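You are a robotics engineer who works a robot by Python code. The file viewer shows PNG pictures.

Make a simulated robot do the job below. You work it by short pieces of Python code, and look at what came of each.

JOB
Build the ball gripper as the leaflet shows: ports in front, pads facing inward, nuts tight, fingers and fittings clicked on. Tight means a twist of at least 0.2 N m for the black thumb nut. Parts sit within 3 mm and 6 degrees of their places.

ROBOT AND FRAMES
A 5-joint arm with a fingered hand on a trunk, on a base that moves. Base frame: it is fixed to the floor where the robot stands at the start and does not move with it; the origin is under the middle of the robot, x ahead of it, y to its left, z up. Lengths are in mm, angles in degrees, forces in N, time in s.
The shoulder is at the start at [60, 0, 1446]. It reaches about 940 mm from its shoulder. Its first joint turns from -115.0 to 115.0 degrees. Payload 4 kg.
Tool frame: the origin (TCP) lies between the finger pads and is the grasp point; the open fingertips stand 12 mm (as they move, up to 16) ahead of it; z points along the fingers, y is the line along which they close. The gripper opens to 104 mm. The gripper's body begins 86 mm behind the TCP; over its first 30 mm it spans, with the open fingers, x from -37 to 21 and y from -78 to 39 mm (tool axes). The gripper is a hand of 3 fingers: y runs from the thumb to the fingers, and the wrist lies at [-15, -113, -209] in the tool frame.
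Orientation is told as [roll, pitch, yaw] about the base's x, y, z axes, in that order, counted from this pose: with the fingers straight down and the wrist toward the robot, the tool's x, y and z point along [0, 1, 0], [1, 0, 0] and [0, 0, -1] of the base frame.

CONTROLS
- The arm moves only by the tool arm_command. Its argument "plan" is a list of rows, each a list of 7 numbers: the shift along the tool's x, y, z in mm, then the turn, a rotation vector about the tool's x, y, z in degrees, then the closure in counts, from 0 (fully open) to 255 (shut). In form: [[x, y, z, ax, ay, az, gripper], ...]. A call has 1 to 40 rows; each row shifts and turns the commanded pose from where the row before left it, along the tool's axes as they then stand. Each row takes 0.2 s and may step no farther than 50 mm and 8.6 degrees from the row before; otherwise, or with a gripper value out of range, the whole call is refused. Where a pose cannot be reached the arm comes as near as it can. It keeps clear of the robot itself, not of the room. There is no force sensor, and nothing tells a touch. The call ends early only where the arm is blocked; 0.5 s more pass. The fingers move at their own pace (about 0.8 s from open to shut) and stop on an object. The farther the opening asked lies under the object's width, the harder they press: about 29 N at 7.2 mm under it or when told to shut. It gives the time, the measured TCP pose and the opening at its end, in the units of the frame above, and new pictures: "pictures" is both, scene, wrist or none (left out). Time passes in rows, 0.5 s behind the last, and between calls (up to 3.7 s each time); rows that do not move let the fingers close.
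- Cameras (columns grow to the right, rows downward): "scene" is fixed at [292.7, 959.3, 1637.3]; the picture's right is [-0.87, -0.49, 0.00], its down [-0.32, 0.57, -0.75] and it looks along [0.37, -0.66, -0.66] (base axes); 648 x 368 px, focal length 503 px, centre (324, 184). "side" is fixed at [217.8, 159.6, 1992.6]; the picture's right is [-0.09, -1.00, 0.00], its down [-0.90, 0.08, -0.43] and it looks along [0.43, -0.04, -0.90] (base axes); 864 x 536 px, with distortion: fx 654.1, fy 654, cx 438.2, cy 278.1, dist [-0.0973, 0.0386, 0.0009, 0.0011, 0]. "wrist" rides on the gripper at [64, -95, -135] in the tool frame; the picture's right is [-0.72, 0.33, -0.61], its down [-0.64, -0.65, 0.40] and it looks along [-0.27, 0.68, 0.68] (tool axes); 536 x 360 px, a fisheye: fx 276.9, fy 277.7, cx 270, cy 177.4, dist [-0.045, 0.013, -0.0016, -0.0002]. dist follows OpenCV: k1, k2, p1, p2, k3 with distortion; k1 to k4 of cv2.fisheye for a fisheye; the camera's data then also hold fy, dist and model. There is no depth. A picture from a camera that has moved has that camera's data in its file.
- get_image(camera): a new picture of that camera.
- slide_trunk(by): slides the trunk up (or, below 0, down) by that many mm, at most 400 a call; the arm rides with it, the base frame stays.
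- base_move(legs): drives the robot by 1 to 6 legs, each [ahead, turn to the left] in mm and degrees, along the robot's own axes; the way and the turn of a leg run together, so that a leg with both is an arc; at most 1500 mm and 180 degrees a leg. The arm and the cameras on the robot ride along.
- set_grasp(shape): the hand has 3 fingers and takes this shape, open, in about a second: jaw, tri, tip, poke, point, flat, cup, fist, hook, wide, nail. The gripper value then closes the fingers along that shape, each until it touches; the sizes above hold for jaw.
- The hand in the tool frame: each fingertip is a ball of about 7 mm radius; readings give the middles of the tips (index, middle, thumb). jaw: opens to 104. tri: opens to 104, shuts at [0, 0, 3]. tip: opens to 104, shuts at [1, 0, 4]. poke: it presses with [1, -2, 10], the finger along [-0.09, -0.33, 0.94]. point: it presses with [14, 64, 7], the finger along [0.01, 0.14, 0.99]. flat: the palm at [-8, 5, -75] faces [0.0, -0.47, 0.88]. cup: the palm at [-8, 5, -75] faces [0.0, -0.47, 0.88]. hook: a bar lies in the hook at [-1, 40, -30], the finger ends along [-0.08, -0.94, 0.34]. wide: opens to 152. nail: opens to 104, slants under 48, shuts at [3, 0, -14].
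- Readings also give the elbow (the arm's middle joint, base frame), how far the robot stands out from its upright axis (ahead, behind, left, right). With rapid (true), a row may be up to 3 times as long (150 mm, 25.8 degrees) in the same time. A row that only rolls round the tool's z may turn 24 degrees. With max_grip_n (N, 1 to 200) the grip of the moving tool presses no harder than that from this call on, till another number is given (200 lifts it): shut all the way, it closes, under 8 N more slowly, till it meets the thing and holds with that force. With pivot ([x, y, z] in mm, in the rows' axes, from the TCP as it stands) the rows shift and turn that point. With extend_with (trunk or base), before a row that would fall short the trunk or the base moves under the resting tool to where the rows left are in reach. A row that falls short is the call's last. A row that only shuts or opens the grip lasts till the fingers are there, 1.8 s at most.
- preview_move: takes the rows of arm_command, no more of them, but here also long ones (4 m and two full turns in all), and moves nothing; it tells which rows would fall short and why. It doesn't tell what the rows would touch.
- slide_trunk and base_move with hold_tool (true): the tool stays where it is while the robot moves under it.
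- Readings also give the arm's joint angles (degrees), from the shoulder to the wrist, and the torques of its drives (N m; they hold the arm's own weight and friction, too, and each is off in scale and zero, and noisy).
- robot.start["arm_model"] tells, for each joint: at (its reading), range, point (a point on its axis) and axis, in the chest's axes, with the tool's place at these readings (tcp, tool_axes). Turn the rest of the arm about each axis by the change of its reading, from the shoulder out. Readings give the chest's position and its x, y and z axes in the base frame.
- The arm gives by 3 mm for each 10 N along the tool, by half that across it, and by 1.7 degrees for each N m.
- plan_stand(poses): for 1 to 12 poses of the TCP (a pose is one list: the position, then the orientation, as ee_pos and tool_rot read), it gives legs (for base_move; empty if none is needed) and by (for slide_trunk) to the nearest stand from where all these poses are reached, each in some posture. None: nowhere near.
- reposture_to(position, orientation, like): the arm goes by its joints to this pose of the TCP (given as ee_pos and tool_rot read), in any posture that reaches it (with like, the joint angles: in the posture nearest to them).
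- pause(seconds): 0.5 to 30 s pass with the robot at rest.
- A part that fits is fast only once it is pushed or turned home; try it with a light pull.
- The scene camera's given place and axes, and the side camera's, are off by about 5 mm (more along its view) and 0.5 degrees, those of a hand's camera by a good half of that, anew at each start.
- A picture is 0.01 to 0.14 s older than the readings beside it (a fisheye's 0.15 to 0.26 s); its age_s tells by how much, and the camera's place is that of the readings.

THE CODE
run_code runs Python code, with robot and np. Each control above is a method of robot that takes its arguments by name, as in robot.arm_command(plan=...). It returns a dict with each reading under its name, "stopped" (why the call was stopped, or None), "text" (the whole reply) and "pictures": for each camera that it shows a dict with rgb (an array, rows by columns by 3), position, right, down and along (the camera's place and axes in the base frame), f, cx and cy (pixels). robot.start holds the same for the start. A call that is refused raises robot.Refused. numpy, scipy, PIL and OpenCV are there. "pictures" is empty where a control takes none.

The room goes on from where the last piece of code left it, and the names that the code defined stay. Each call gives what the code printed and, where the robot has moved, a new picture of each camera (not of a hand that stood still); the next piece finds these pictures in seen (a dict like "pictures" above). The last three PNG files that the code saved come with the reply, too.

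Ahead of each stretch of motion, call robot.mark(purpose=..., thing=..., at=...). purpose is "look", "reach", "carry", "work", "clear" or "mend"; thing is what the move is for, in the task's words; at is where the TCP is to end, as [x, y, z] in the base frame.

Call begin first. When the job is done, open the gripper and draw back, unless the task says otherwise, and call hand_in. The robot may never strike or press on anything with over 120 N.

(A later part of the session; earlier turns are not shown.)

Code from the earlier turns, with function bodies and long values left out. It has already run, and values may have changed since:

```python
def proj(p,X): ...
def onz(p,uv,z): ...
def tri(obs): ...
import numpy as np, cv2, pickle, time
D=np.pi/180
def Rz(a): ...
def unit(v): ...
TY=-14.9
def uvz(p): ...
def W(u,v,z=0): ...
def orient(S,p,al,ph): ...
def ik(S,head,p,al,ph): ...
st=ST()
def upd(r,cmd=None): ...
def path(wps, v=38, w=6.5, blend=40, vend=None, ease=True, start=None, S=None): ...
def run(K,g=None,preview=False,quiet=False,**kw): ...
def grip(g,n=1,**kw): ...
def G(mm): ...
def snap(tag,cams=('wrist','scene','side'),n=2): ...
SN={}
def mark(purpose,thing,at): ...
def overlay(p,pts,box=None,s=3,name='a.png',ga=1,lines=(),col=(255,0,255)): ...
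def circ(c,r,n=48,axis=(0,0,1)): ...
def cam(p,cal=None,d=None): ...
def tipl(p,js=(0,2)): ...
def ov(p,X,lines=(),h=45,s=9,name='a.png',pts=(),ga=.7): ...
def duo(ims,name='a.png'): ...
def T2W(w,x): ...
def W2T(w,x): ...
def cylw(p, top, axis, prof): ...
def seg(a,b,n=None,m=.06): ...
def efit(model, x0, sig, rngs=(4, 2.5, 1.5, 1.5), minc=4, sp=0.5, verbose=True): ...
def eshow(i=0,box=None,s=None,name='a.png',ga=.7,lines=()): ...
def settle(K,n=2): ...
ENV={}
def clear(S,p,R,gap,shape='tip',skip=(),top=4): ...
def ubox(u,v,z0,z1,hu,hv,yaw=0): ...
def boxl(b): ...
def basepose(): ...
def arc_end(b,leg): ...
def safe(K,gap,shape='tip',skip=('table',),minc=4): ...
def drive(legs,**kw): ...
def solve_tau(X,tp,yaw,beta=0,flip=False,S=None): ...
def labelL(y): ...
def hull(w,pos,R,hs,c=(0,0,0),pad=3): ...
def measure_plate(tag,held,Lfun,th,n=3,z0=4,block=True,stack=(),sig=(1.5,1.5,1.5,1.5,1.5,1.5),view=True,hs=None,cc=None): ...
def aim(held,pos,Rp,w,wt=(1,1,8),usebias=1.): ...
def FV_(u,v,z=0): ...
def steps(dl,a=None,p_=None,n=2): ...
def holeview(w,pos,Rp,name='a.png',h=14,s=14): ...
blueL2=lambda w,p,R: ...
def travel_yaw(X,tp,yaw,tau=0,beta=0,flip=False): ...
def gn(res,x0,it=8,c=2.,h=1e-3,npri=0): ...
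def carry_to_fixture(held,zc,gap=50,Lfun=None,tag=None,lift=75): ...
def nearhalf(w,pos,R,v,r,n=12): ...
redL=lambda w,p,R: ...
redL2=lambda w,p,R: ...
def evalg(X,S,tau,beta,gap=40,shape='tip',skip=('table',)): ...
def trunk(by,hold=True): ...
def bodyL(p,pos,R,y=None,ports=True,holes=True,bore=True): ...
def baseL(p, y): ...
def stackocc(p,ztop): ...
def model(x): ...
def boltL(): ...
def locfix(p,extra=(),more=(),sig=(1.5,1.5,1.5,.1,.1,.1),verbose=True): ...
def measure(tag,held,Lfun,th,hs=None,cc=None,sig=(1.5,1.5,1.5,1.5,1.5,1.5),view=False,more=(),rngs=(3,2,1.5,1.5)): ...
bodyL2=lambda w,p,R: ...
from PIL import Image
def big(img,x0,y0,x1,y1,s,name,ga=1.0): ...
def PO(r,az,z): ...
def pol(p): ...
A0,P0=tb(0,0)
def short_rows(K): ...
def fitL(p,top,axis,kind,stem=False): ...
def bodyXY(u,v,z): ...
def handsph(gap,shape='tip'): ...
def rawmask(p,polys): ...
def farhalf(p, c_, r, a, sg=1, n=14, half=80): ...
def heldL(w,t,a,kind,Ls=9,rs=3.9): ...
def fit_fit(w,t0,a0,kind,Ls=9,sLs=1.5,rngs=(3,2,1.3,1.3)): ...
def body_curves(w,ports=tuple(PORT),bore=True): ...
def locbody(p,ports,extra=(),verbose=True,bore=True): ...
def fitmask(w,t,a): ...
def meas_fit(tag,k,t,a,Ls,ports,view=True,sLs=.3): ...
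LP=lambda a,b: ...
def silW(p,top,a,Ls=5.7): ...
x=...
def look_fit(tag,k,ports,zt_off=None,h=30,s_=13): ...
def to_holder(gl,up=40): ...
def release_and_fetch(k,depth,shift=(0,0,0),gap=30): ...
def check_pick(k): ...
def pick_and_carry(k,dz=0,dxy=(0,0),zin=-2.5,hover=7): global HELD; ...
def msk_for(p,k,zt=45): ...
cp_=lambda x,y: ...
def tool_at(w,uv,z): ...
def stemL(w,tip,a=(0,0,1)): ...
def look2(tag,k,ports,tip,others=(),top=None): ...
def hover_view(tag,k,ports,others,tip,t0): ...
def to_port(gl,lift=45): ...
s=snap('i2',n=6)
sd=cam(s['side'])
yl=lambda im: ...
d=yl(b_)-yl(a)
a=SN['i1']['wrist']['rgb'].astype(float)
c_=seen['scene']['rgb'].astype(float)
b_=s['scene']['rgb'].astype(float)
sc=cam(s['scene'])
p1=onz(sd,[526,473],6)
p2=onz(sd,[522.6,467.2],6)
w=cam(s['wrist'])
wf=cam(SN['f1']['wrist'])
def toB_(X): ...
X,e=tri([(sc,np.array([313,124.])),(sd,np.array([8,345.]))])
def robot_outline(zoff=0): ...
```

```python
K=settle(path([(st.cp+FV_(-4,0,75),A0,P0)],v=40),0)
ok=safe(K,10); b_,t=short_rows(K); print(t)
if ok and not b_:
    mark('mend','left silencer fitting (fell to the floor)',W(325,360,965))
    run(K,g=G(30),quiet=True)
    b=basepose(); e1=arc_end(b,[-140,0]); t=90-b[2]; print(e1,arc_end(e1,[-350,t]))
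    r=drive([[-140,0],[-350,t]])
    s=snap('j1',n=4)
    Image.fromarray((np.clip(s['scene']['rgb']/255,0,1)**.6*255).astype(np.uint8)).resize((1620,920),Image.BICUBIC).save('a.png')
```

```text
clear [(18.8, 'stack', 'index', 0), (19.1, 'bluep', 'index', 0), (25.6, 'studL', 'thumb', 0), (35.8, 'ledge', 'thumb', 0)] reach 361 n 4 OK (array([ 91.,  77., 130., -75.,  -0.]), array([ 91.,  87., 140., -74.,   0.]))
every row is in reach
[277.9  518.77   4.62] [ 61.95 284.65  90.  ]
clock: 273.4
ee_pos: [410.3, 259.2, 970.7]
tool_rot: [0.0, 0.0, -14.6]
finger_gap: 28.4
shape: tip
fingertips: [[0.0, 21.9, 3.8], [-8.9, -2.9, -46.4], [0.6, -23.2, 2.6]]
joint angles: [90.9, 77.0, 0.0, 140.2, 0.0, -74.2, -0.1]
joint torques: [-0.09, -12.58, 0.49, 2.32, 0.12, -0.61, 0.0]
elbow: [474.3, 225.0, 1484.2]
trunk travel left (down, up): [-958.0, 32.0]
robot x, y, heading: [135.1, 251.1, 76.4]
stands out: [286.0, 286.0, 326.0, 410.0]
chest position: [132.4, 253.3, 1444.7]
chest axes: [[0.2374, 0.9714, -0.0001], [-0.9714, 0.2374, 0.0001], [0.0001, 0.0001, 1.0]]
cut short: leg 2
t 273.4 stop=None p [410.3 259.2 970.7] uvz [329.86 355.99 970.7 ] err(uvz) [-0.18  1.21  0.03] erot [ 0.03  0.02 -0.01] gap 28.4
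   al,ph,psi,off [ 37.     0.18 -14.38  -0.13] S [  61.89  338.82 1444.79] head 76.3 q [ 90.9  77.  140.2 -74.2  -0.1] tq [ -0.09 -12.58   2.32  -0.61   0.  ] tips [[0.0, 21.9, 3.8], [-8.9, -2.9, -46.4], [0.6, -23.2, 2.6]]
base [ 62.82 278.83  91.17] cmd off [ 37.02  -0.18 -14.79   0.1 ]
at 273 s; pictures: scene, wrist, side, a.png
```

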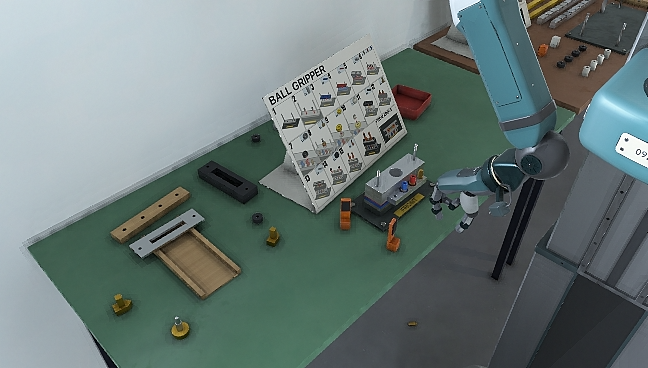

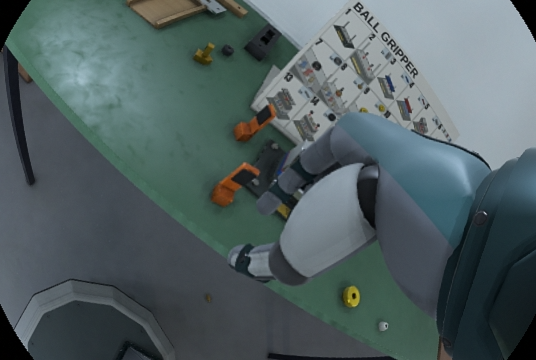

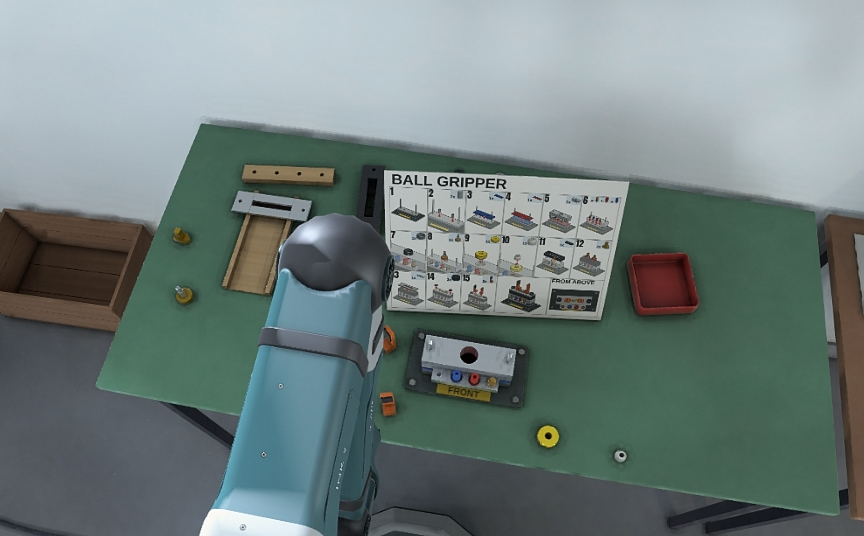

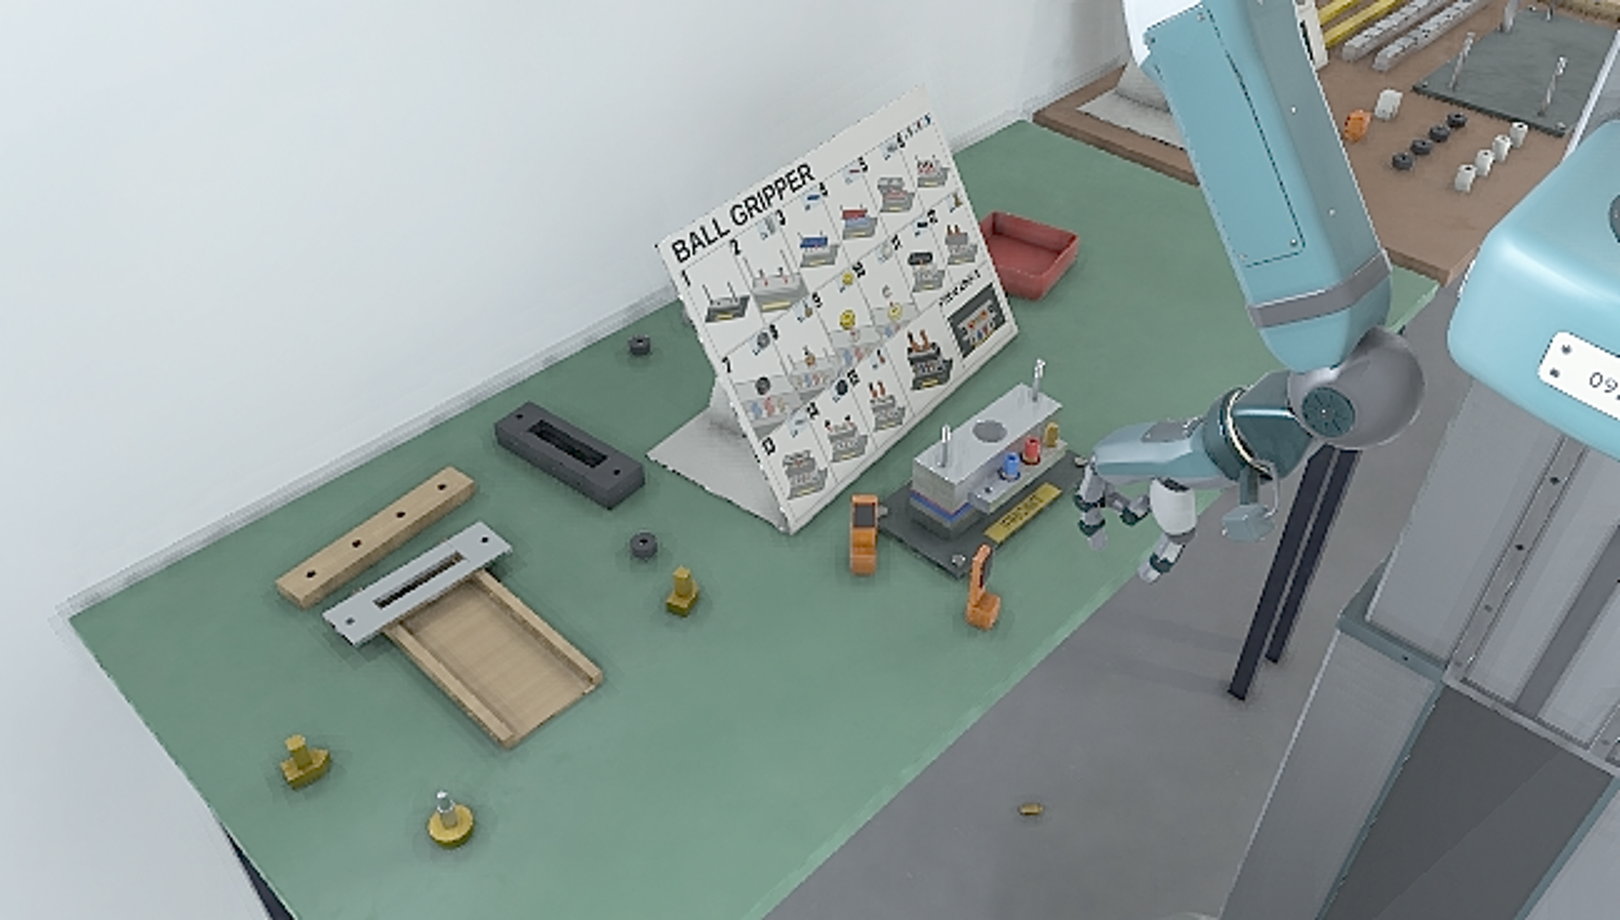

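```python
s=snap('j1',n=8); sc=cam(s['scene']); w=cam(s['wrist']); sd=cam(s['side'])
X,e=tri([(sc,np.array([412,323.3])),(w,np.array([208.3,297.8]))]); print(uvz(X),e)
X0=onz(sc,[412,323.3],6.5); print(uvz(X0),uvz(onz(w,[208.3,297.8],6.5)))
ims=[]
for p,c_,h in ((sc,(412,323),12),(w,(208,298),12)):
    a=p['rgb'][c_[1]-h:c_[1]+h,c_[0]-h:c_[0]+h].astype(float); up=cv2.resize(a,None,fx=32,fy=32,interpolation=cv2.INTER_CUBIC)
    im=np.clip((up-up.min())/(up.max()-up.min())*255,0,255).astype(np.uint8)
    Xp=onz(p,np.array(c_)+0.,6.5)
    for d_,col in ((W(25,0,0),(255,0,0)),(W(0,25,0),(0,255,0))):
        q=(proj(p,np.array([Xp,Xp+d_]))-np.array(c_)+h+.5)*32; cv2.circle(im,tuple(q[1].astype(int).tolist()),6,col,-1)
    ims.append(im)
duo(ims)
```

```text
[549.91 -13.12   7.66] [ 0.02  0.01  0.01 -0.02]
[550.36 -13.85   6.5 ] [550.16 -13.58   6.5 ]
at 273 s; pictures: a.png
```

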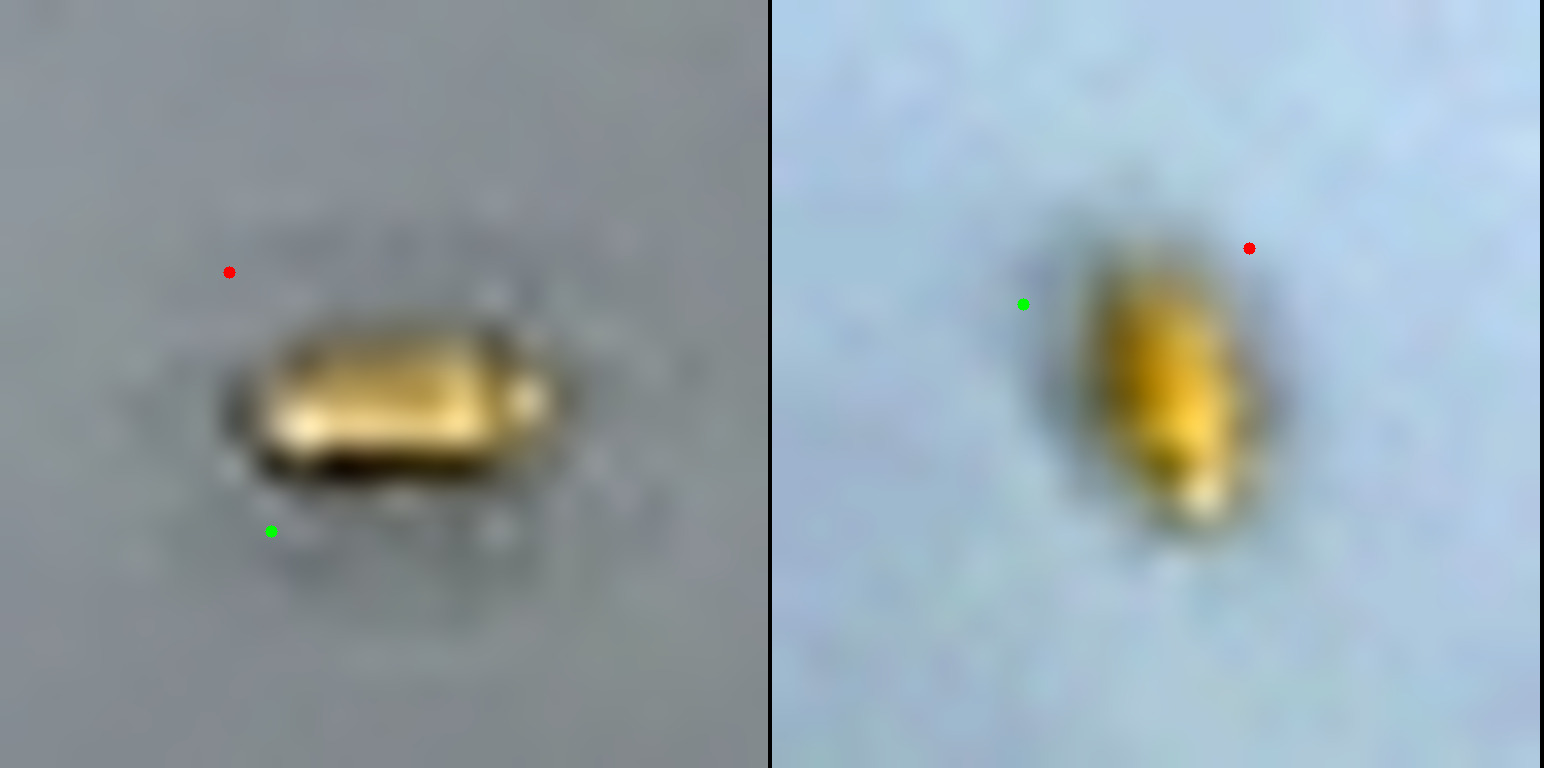

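```python
SILF=W(550.3,-13.7,6.5)
b=basepose(); e1=arc_end(b,[110,-75]); print(e1)
mark('mend','left silencer fitting (fell to the floor)',SILF+[0,0,4])
r=robot.set_grasp(shape='nail'); upd(r); st.g=0; print(r['text'].split('\n')[3:6])
r=drive([[110,-75]])
print(pol(SILF),pol(st.cp))
ENV['tabletop']=ubox(712,235,700,800,318,690)
K=settle(path([(PO(490,-86,900),A0,P0)],v=45),0)
ok=safe(K,60); b_,t=short_rows(K); print(t)
for zS in (645,600):
    S2=np.r_[st.S[:2],zS]
    for z in (14,60,100):
        p_=PO(538,-46,z); I=ik(S2,st.head,p_,A0,0); print(zS,z,I['d'].round(),uvz(I['el']).round(),I['q'].round())
```

```text
[123.44 361.25  16.17]
['finger_gap: 92.3', 'shape: nail', 'fingertips: [[0.5, 57.8, 1.5], [-9.7, -3.5, -46.7], [-0.2, -59.4, 2.1]]']
t 278.2 stop=None p [286.8  50.1 969.7] uvz [264.27 122.16 969.7 ] err(uvz) [-0.05  0.1  -0.6 ] erot [-0.01  0.02 -0.09] gap 92.3
   al,ph,psi,off [ 37.    -0.02 -89.72   0.01] S [ 179.51  376.54 1445.09] head 1.3 q [ 90.8  77.1 140.1 -74.2   0. ] tq [ -0.11 -12.29   2.49  -0.65   0.01] tips [[0.5, 57.8, 1.5], [-9.7, -3.5, -46.7], [-0.2, -59.4, 2.1]]
base [121.79 360.13  16.16] cmd off [ 37.    -0.15 -89.81   0.14]
[538.3  -46.46   6.5 ] [268.24 -71.57 970.3 ]
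clear [(190.6, 'tabletop', 'index', 3), (260.1, 'silRp', 'thumb', 0), (260.3, 'ledge', 'index', 0), (266.5, 'redp', 'thumb', 0)] reach 504 n 8 OK (array([ 93.,  75., 100., -71.,  -0.]), array([104.,  81., 138., -37.,  -0.]))
every row is in reach
645 14 598.0 [404. 131. 568.] [ 64.  97.  74. -28.   0.]
645 60 567.0 [409. 125. 616.] [ 64.  89.  84. -29.   0.]
645 100 541.0 [410. 124. 656.] [ 64.  82.  91. -30.   0.]
600 14 567.0 [409. 125. 570.] [ 64.  89.  84. -29.   0.]
600 60 538.0 [409. 125. 616.] [ 64.  81.  92. -30.   0.]
600 100 514.0 [407. 128. 655.] [ 64.  74.  97. -29.   0.]
at 281 s; pictures: scene, wrist, side
```

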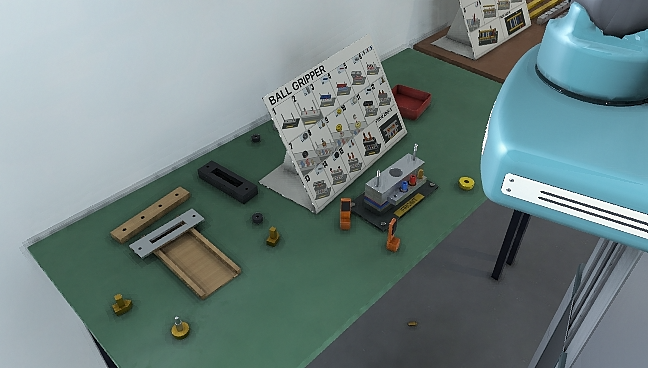

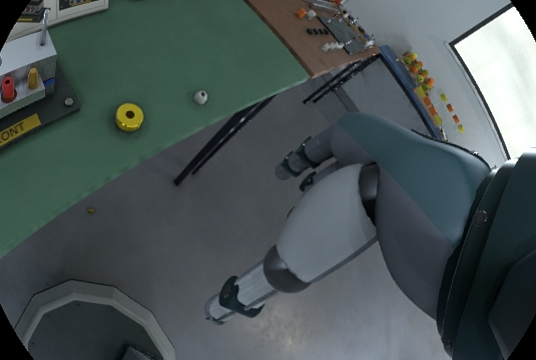

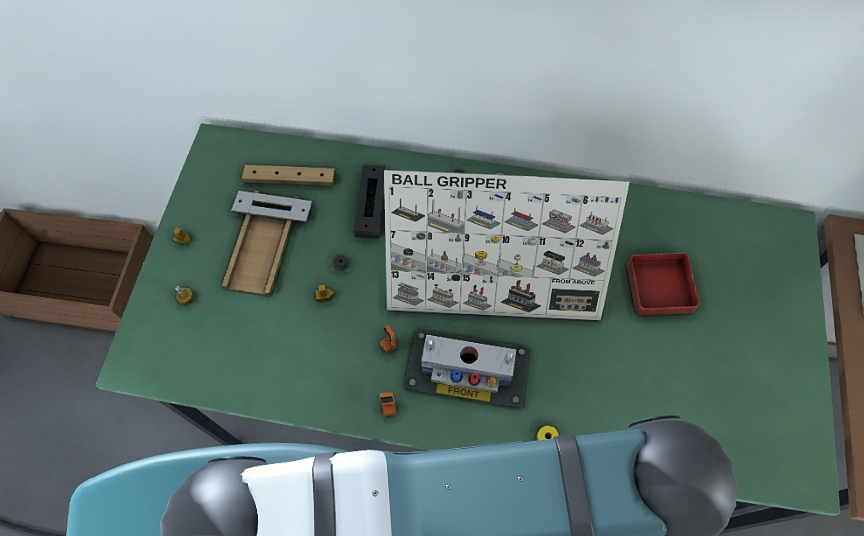

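```python
K=settle(path([(PO(500,-80,900),A0,P0)],v=45),0)
ok=safe(K,60); b_,t=short_rows(K); print(t)
print([ (dz,clear(st.S-[0,0,dz],K[-1][:3]-[0,0,dz],orient(st.S,K[-1][:3],A0,P0)[0],40,'tip',('table',),1)[0]) for dz in range(0,801,100)])
if ok and not b_:
    run(K,g=G(40),quiet=True)
    r=trunk(-400,hold=False)
    if not r['stopped']: r=trunk(-400,hold=False)
    print(r['text'])
    s=snap('j2',n=3); w=cam(s['wrist'])
    overlay(w,[],None,3,'a.png',.6,[circ(SILF,16),np.linspace(W(394,-450,800),W(394,920,800),60)])
```

```text
clear [(146.5, 'tabletop', 'index', 7), (256.7, 'ledge', 'index', 0), (257.0, 'silRp', 'thumb', 0), (259.8, 'studR', 'cam', 3)] reach 512 n 8 OK (array([ 92.,  75.,  98., -71.,  -0.]), array([ 98.,  81., 138., -36.,  -0.]))
every row is in reach
[(0, [(147.6, 'tabletop', 'index')]), (100, [(112.4, 'tabletop', 'index')]), (200, [(66.3, 'tabletop', 'cam')]), (300, [(52.8, 'tabletop', 'cam')]), (400, [(69.6, 'tabletop', 'cam')]), (500, [(111.1, 'tabletop', 'fore')]), (600, [(109.0, 'tabletop', 'fore')]), (700, [(103.5, 'tabletop', 'upper')]), (800, [(107.6, 'tabletop', 'upper')])]
t 291.2 stop=None p [ 227.9 -181.8  500.1] uvz [ 266.98 -117.09  500.1 ] err(uvz) [ 1.   -1.76 -0.03] erot [0.2  0.03 0.23] gap 40.6
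   al,ph,psi,off [ 36.8   -0.17 -96.61   0.13] S [ 179.5  375.4 1047.5] head 1.3 q [ 97.9  81.1  97.5 -35.5  -0.2] tq [ -0.73 -17.97  -1.83  -0.64   0.05] tips [[0.8, 27.1, -13.7], [-9.7, -3.5, -46.7], [0.2, -27.8, -15.2]]
t 297.2 stop=None p [ 227.3 -181.    99.3] uvz [ 266.2  -116.47   99.3 ] err(uvz) [ 0.22 -1.15 -0.83] erot [0.2  0.03 0.23] gap 40.6
   al,ph,psi,off [ 36.8   -0.16 -96.61   0.12] S [178.75 375.51 647.7 ] head 1.3 q [ 97.9  81.1  97.5 -35.6  -0.2] tq [ -0.48 -16.87  -2.46  -0.55   0.06] tips [[0.8, 27.1, -13.7], [-9.7, -3.5, -46.7], [0.2, -27.8, -15.2]]
clock: 297.2
ee_pos: [227.3, -181.0, 99.3]
tool_rot: [0.0, 0.2, -96.4]
finger_gap: 40.6
shape: nail
fingertips: [[0.8, 27.1, -13.7], [-9.7, -3.5, -46.7], [0.2, -27.8, -15.2]]
joint angles: [97.9, 81.1, 0.0, 97.5, 0.0, -35.6, -0.2]
joint torques: [-0.48, -16.87, 0.52, -2.46, 0.15, -0.55, 0.06]
elbow: [235.0, -19.6, 663.3]
trunk travel left (down, up): [-158.0, 832.0]
robot x, y, heading: [205.6, 316.3, 1.4]
stands out: [286.0, 286.0, 326.0, 565.0]
chest position: [209.3, 315.9, 647.6]
chest axes: [[0.9998, 0.022, 0.0], [-0.022, 0.9998, 0.0001], [0.0, -0.0001, 1.0]]
at 297 s; pictures: scene, wrist, side, a.png
```

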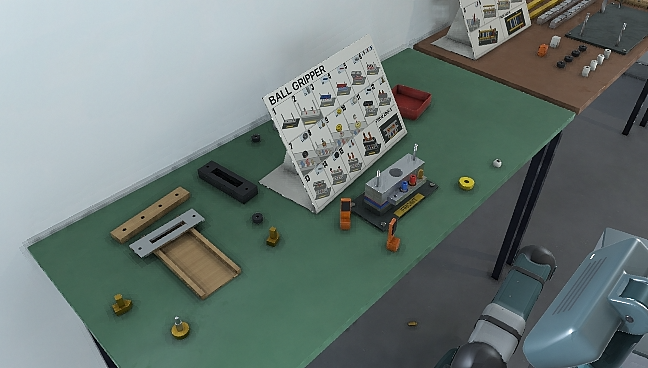

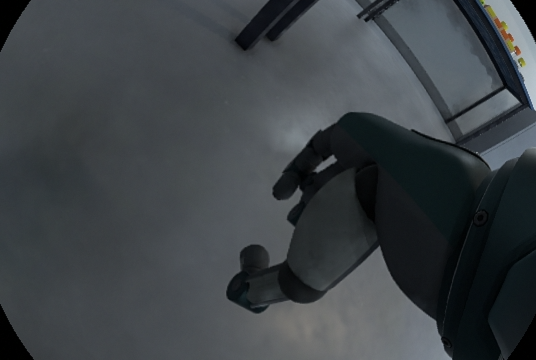

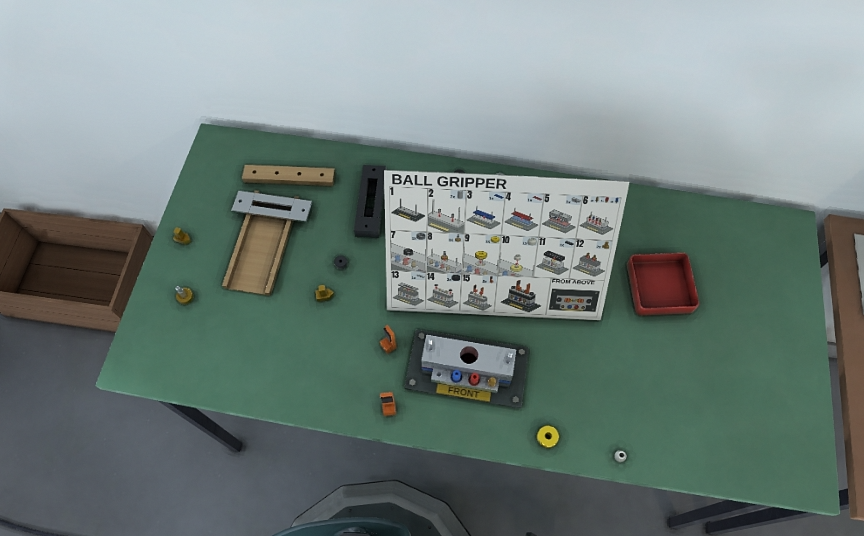

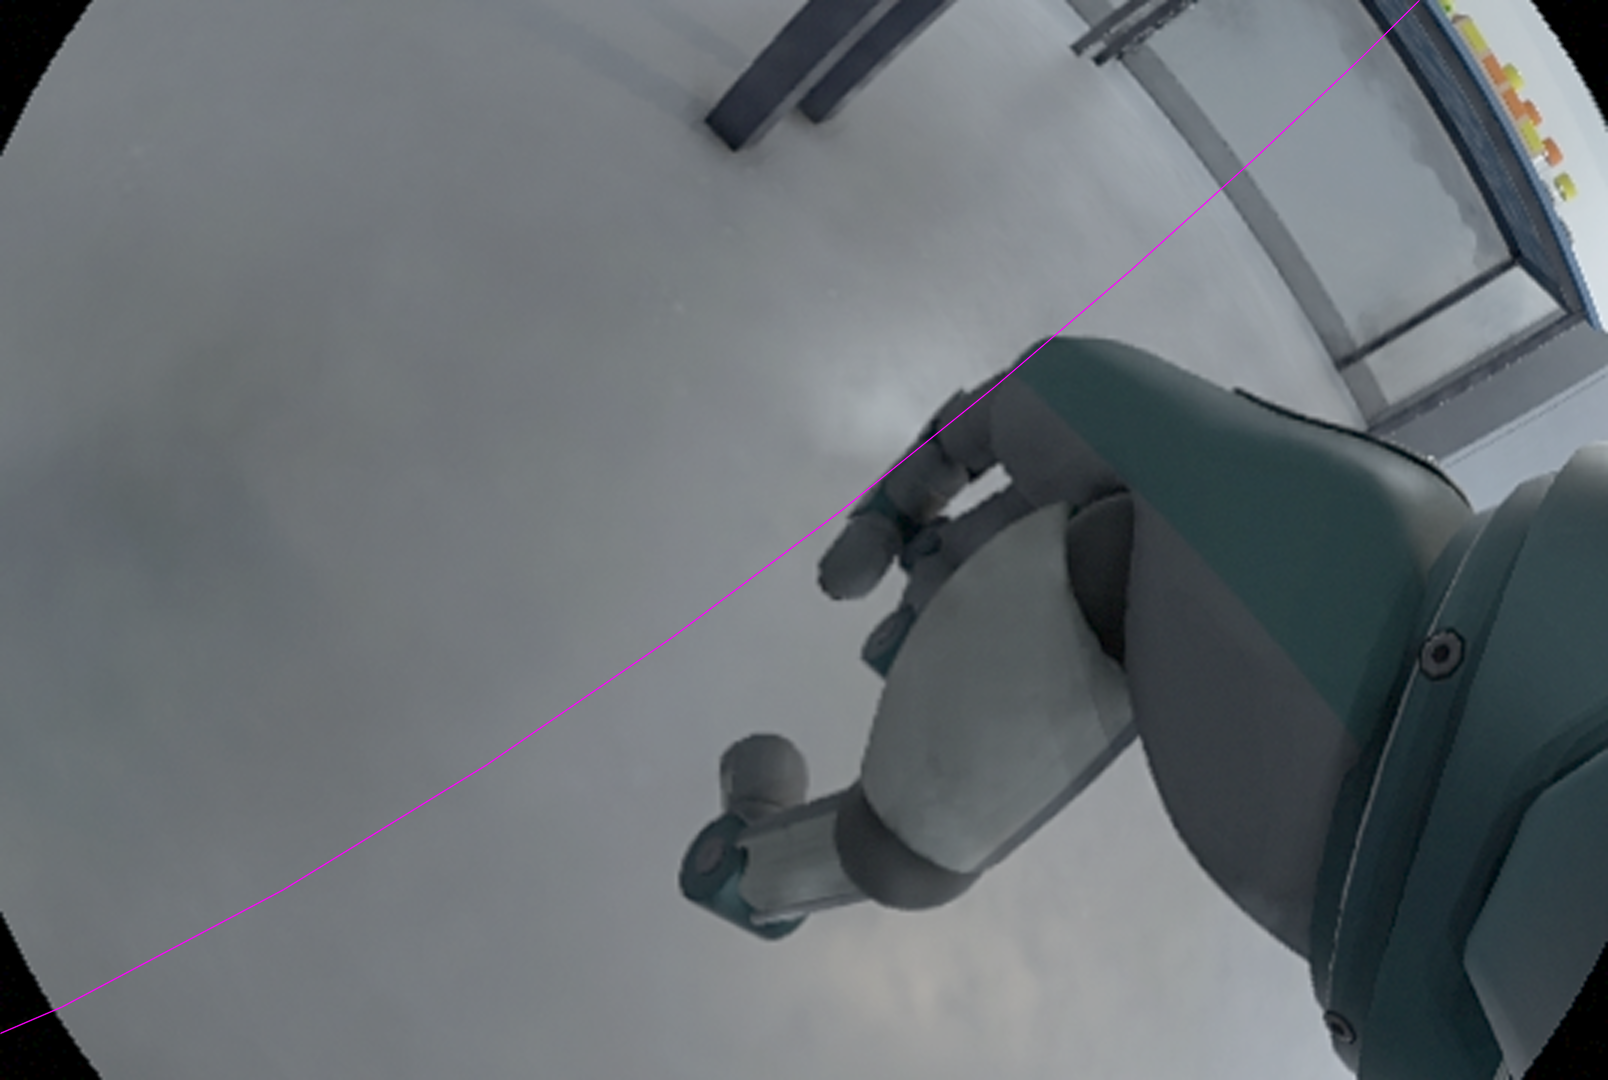

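```python
ENV['tabletop']=ubox(712,235,685,800,318,690)
gl=np.r_[SILF[:2],20]
K=settle(path([(PO(520,-68,32),A0,P0),(gl,A0,P0)],v=38,blend=60))
ok=safe(K,40); b_,t=short_rows(K); print(t)
if ok and not b_:
    run(K,g=G(26))
    s=snap('j3',n=5); w=cam(s['wrist']); sc=cam(s['scene'])
    SP=[(0,4.1),(9,6.3),(19,6.3),(19,6.9),(22,6.9),(22,3.9),(31,3.7)]
    a_=-W(np.cos(44*D),np.sin(44*D),0); top=SILF-a_*14
    duo([ov(w,SILF,cylw(w,top,a_,SP)+tipl(w),h=50,s=8,name=None,ga=.5),ov(sc,SILF+[0,0,15],cylw(sc,top,a_,SP)+tipl(sc),h=22,s=18,name=None,ga=.5)])
```

```text
clear [(40.4, 'tabletop', 'upper', 9), (192.4, 'f2', 'upper', 10), (196.4, 'stack', 'upper', 10), (218.1, 'ledge', 'upper', 10)] reach 596 n 13 OK (array([ 64.,  83.,  75., -36.,  -0.]), array([ 96.,  96.,  96., -28.,   0.]))
every row is in reach
t 299.9 stop=None p [ 527.2 -156.    19.2] uvz [549.59 -15.19  19.2 ] err(uvz) [-0.71 -1.49 -0.8 ] erot [0.09 0.35 0.14] gap 26.2
   al,ph,psi,off [ 36.7   -0.35 -62.99   0.01] S [178.75 375.51 647.7 ] head 1.3 q [ 64.3  96.2  74.9 -27.8  -0.3] tq [ -0.72 -17.45  -2.91  -0.67   0.02] tips [[2.4, 20.3, -14.3], [-9.7, -3.5, -46.7], [2.9, -21.0, -14.8]]
at 300 s; pictures: scene, wrist, side, a.png
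```

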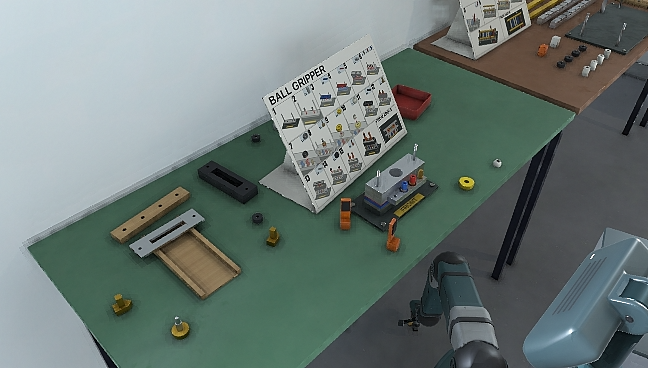

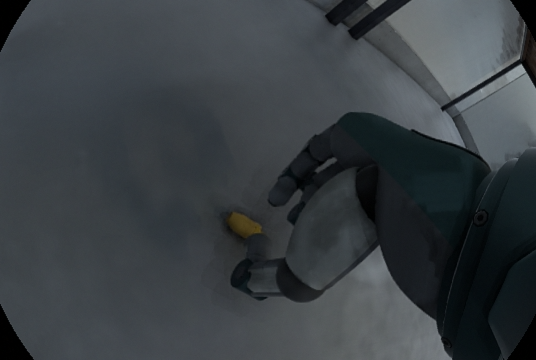

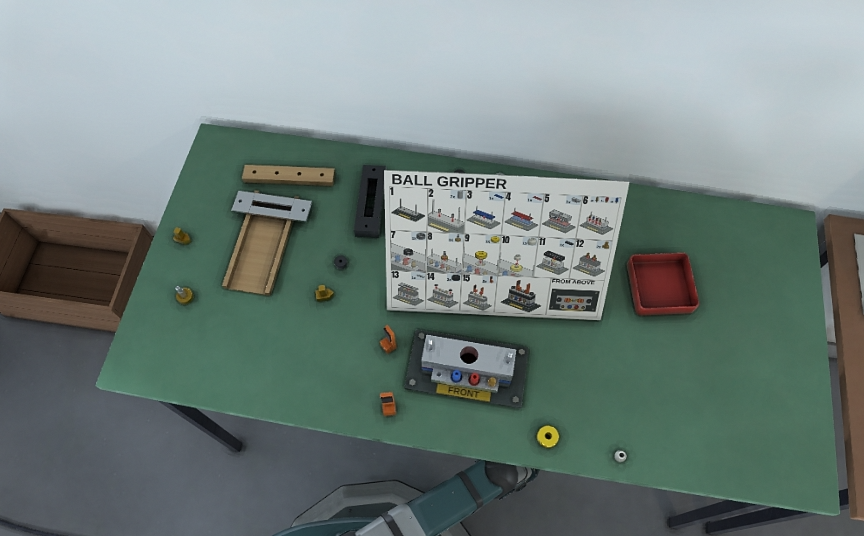

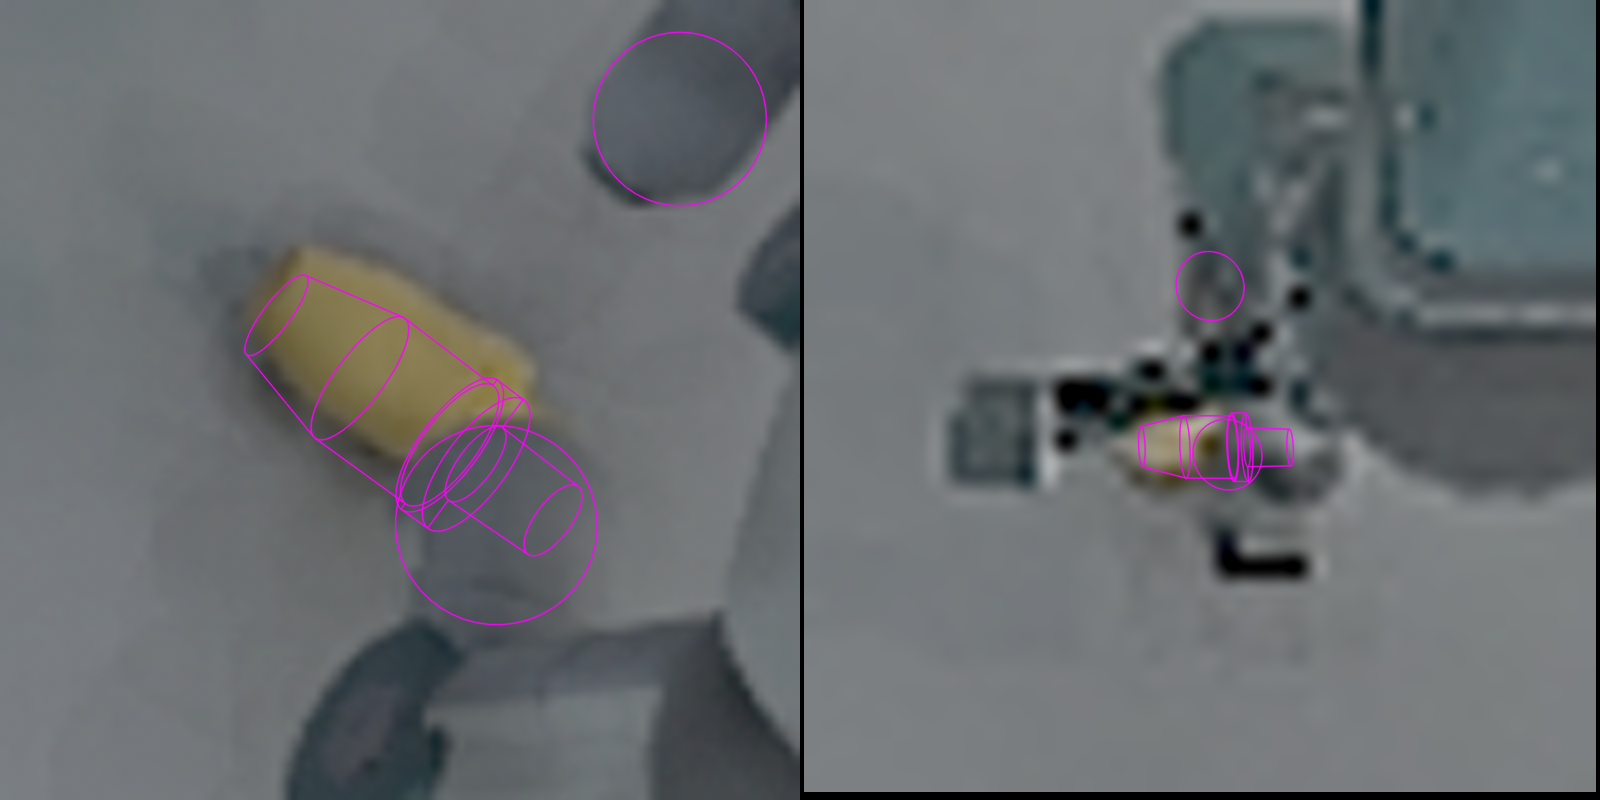

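```python
def silhou(p,top,a,pr):
    n=unit(np.cross(a,top-p['position'])); L=[]
    for sg in (1,-1):
        for (d0,r0),(d1,r1) in zip(pr[:-1],pr[1:]):
            if d1-d0>1.5: L.append(seg(top+a*d0+sg*n*r0,top+a*d1+sg*n*r1,max(3,int((d1-d0)/1.1)),m=.15))
    return L
def floor_sil(x):
    a=-W(np.cos((44+x[2])*D),np.sin((44+x[2])*D),0); return SILF+W(x[0],x[1],0)-a*14,a
q_=proj(w,SILF)[0]; m=rawmask(w,[np.array([(395,440),(480,410),(560,420),(610,500),(600,700),(400,700)])/8+q_-50])
def mdl(x):
    top,a=floor_sil(x); pr=[(0,x[3]),(x[5],x[4]),(19,x[4]),(19,6.9),(22,6.9)]
    return [(w,silhou(w,top,a,pr)+[farhalf(w,top,x[3],a,-1,10,70)],m)]
x=efit(mdl,[2.5,-.5,4,4.2,6.4,9],[3,3,6,.5,.5,2],rngs=(4,2.5,1.5,1.3),minc=2)
top,a_=floor_sil(x); print('top in tool',W2T(w,top),'axis in tool',w['tR'].T@a_,'grip point',W2T(w,top+a_*13))
duo([eshow(0,box=(215,200,275,250),s=13,name=None,ga=.5),ov(w,SILF,cylw(w,top,a_,[(0,x[3]),(x[5],x[4]),(19,x[4]),(19,6.9),(22,6.9),(22,3.9),(31,3.7)]),h=30,s=13,name=None,ga=.5)])
```

```text
Traceback (most recent call last):
  File "code160", line 13, in <module>
    x=efit(mdl,[2.5,-.5,4,4.2,6.4,9],[3,3,6,.5,.5,2],rngs=(4,2.5,1.5,1.3),minc=2)
  File "code66", line 5, in gn
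    f=res(x); J=np.stack([(res(x+h*e)-f)/h for e in np.eye(len(x))],1)
ValueError: operands could not be broadcast together with shapes (48,2) (50,2)
at 300 s; pictures: none, as the robot has not moved
```

```python
def silhou(p,top,a,pr,npt=8):
    n=unit(np.cross(a,top-p['position'])); L=[]
    for sg in (1,-1):
        for (d0,r0),(d1,r1) in zip(pr[:-1],pr[1:]):
            if d1-d0>1.5: L.append(seg(top+a*d0+sg*n*r0,top+a*d1+sg*n*r1,npt,m=.15))
    return L
x=efit(mdl,[2.5,-.5,4,4.2,6.4,9],[3,3,6,.5,.5,2],rngs=(4,2.5,1.5,1.3),minc=2)
top,a_=floor_sil(x); print('top in tool',W2T(w,top),'axis in tool',w['tR'].T@a_,'grip point',W2T(w,top+a_*13))
duo([eshow(0,box=(215,200,275,250),s=13,name=None,ga=.5),ov(w,SILF,cylw(w,top,a_,[(0,x[3]),(x[5],x[4]),(19,x[4]),(19,6.9),(22,6.9),(22,3.9),(31,3.7)]),h=30,s=13,name=None,ga=.5)])
```

```text
efit [ 1.62 -2.98  3.2   4.58  6.46  6.05] sd [0.14 0.16 0.68 0.22 0.1  0.68] n 48 med|e| 0.16
top in tool [14.72  1.52 12.64] axis in tool [-1.    0.09  0.  ] grip point [ 1.77  2.65 12.68]
at 300 s; pictures: a.png
```

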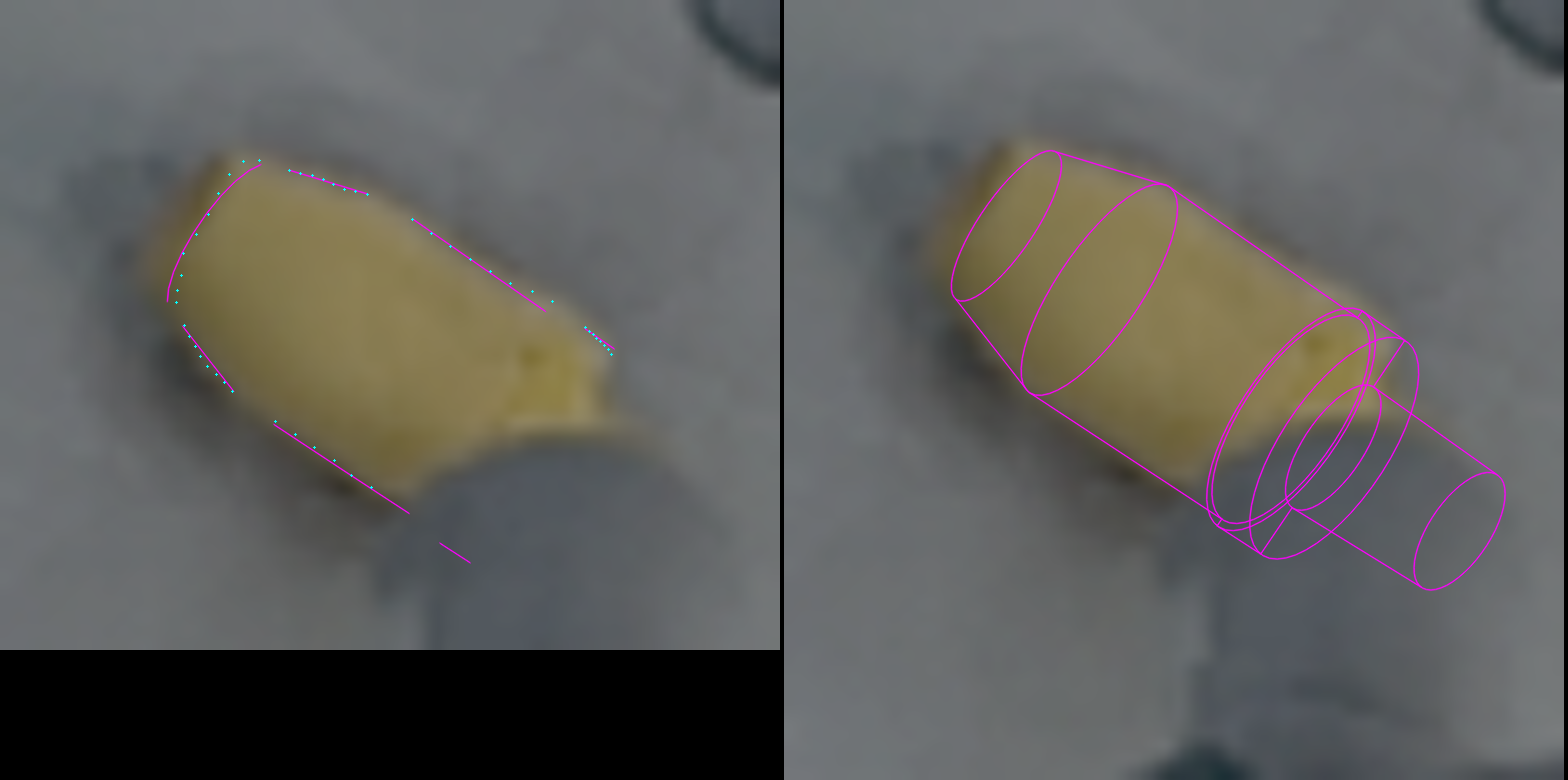

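```python
GP=top+a_*10.7
gl,al_,ph_,tau_=solve_tau(np.r_[GP[:2],9.5],[2.8,0,-14.5],TY+47.2-90); print(tau_,al_,ph_,uvz(gl))
gl=gl-(st.p-st.cp)*[.7,.7,0]
K=settle(path([(gl+[0,0,12],al_,ph_),(gl,al_,ph_)],v=12,blend=8))
if safe(K,26):
    run(K)
    n=0
    while st.tq[5]<-0.35 and n<3:
        run(steps([(0,0,-2)],n=1)); n+=1
    s=snap('j4',('wrist',),n=4); w=cam(s['wrist'])
    SP=[(-1.3,4.2),(6,6.5),(19,6.5),(19,6.9),(22,6.9),(22,3.9),(30,3.7)]
    duo([ov(w,GP,cylw(w,top,a_,SP)+tipl(w),h=45,s=9,name=None,ga=.5),ov(w,GP,[],h=45,s=9,name=None,ga=.5)])
```

```text
-3.679272747481815 37.15643076991771 -6.098904672947179 [551.63 -16.99  -4.79]
clear [(44.6, 'tabletop', 'upper', 0), (194.2, 'f2', 'upper', 0), (201.1, 'stack', 'upper', 0), (222.9, 'ledge', 'upper', 0)] reach 616 n 6 OK (array([ 64.,  97.,  69., -28.,  -6.]), array([ 64., 101.,  74., -27.,  -2.]))
t 301.2 stop=None p [ 528.2 -158.4   -7.4] uvz [551.17 -17.26  -7.4 ] err(uvz) [-0.96 -1.31 -2.61] erot [-0.08 -0.2  -0.21] gap 26.2
   al,ph,psi,off [ 37.35  -6.03 -62.66   0.07] S [178.75 375.51 647.7 ] head 1.3 q [ 63.9 101.2  68.3 -26.8  -6.1] tq [ -0.3  -17.85  -3.48  -0.72   0.07] tips [[2.4, 20.3, -14.3], [-9.7, -3.5, -46.7], [2.9, -21.0, -14.8]]
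t 301.8 stop=None p [ 528.5 -157.9   -6.4] uvz [551.33 -16.7   -6.4 ] err(uvz) [-0.8  -0.75  0.39] erot [-0.15 -0.13 -0.21] gap 26.6
   al,ph,psi,off [ 37.36  -6.   -62.54  -0.08] S [178.63 375.58 647.71] head 1.3 q [ 63.9 101.4  68.  -26.8  -6. ] tq [ -0.83 -16.1   -3.21  -0.35   0.02] tips [[2.4, 20.3, -14.3], [-9.7, -3.5, -46.7], [2.9, -21.0, -14.8]]
at 302 s; pictures: scene, wrist, side, a.png
```

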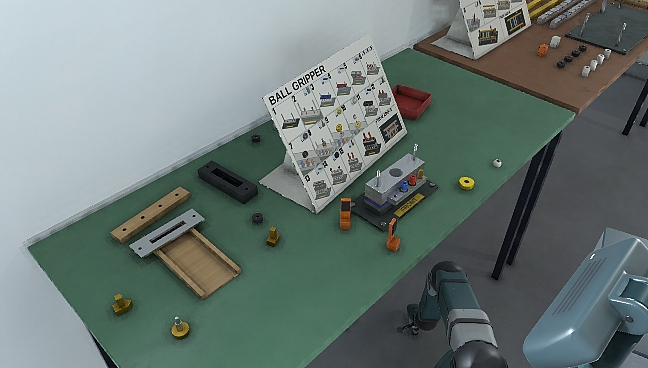

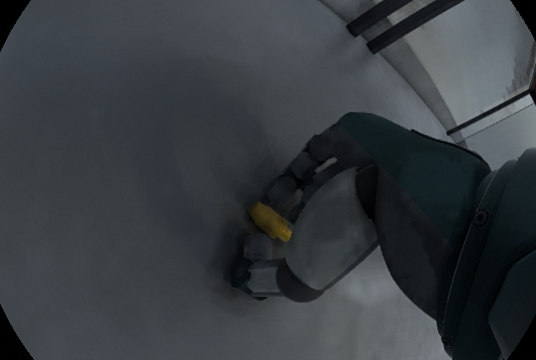

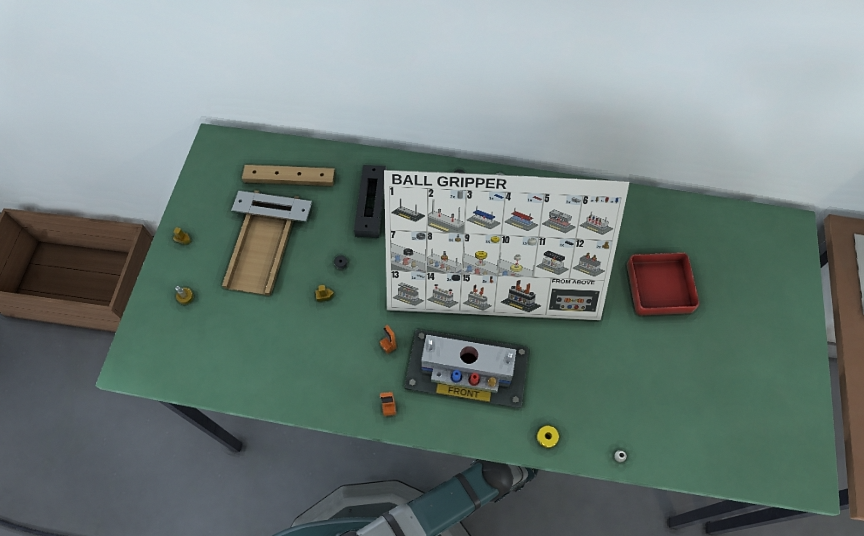

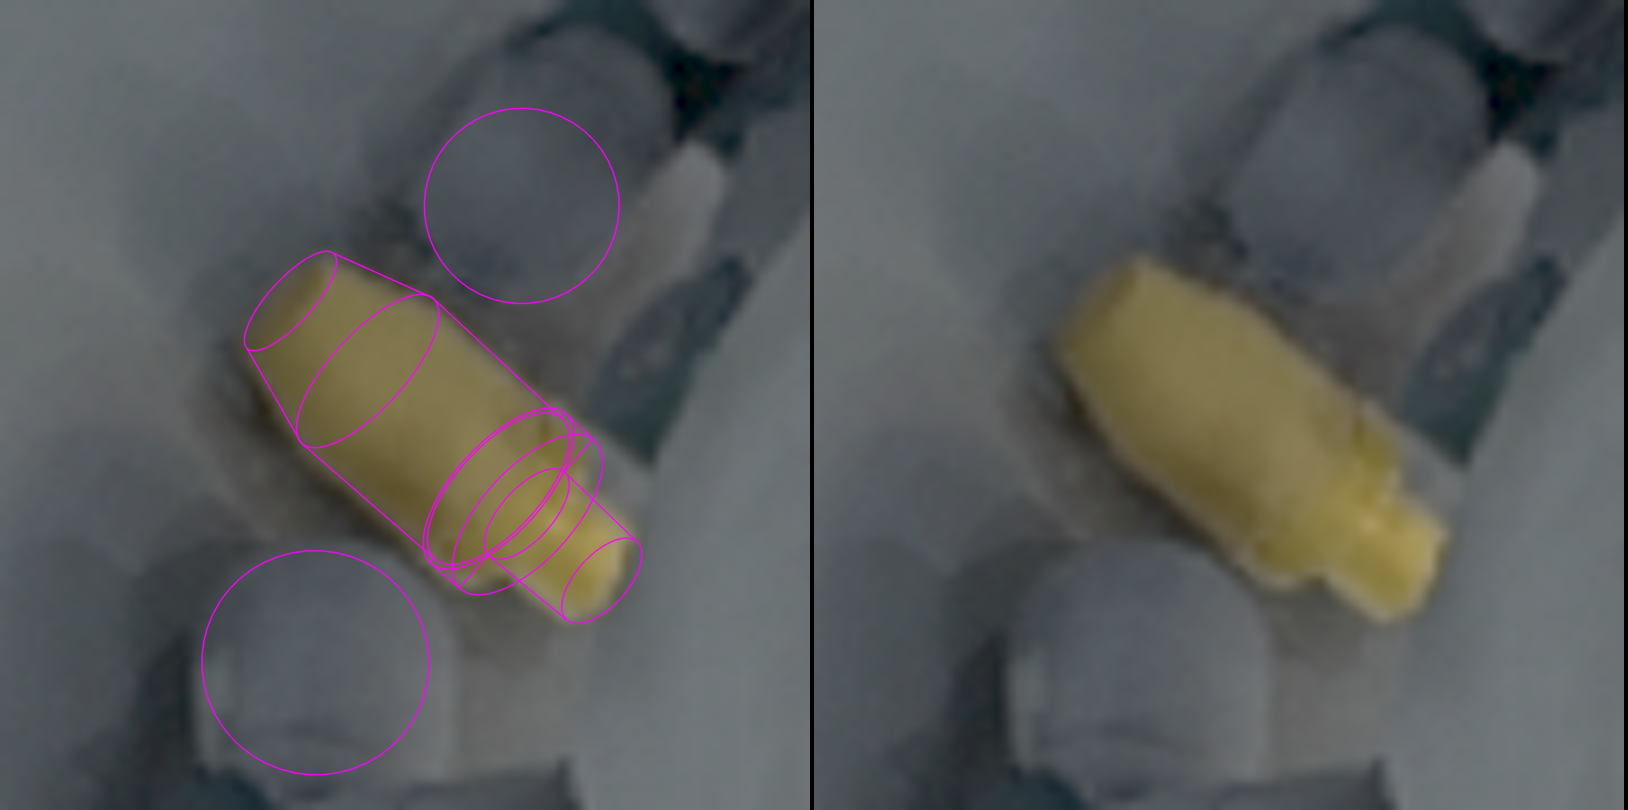

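```python
grip(255,max_grip_n=5)
s=snap('j5',('wrist',),n=2); w5=cam(s['wrist'])
run(steps([(0,0,6),(0,0,14),(0,0,22),(0,0,30)],n=2))
s=snap('j6',('wrist',),n=3); w=cam(s['wrist'])
t_top=W2T(cam(SN['j4']['wrist']),top); t_ax=cam(SN['j4']['wrist'])['tR'].T@a_; print(t_top,t_ax)
SP=[(-1,4.2),(6,6.5),(18.3,6.5),(18.3,7),(21.3,7),(21.3,4),(29.6,3.9)]
duo([ov(q,T2W(q,t_top+t_ax*12),cylw(q,T2W(q,t_top),q['tR']@t_ax,SP),h=45,s=9,name=None,ga=.5) for q in (w5,w)])
```

```text
t 302.5 stop=None p [ 528.8 -158.3   -6.2] uvz [551.72 -17.01  -6.2 ] err(uvz) [-0.41 -1.06  0.59] erot [-0.08 -0.2  -0.31] gap 16.8
   al,ph,psi,off [ 37.35  -5.87 -62.55  -0.06] S [178.63 375.58 647.71] head 1.3 q [ 63.9 101.4  68.  -26.8  -6. ] tq [ -0.37 -15.91  -2.13  -0.1   -0.03] tips [[3.6, 14.3, -14.6], [-9.7, -3.5, -46.7], [3.0, -15.8, -15.3]]
t 304.3 stop=None p [ 527.  -157.5   21.2] uvz [549.78 -16.7   21.2 ] err(uvz) [-2.35 -0.75 -2.01] erot [-0.08 -0.2  -0.21] gap 7.4
   al,ph,psi,off [ 37.35  -6.1  -62.75   0.12] S [178.75 375.51 647.7 ] head 1.3 q [ 64.   95.9  74.9 -28.2  -6.1] tq [ -0.29 -17.56  -3.34  -0.55   0.05] tips [[3.9, 7.1, -12.1], [-8.3, -3.3, -55.7], [3.0, -15.8, -15.3]]
[ 13.55   0.44 -13.8 ] [-1.    0.    0.06]
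at 304 s; pictures: scene, wrist, side, a.png
```

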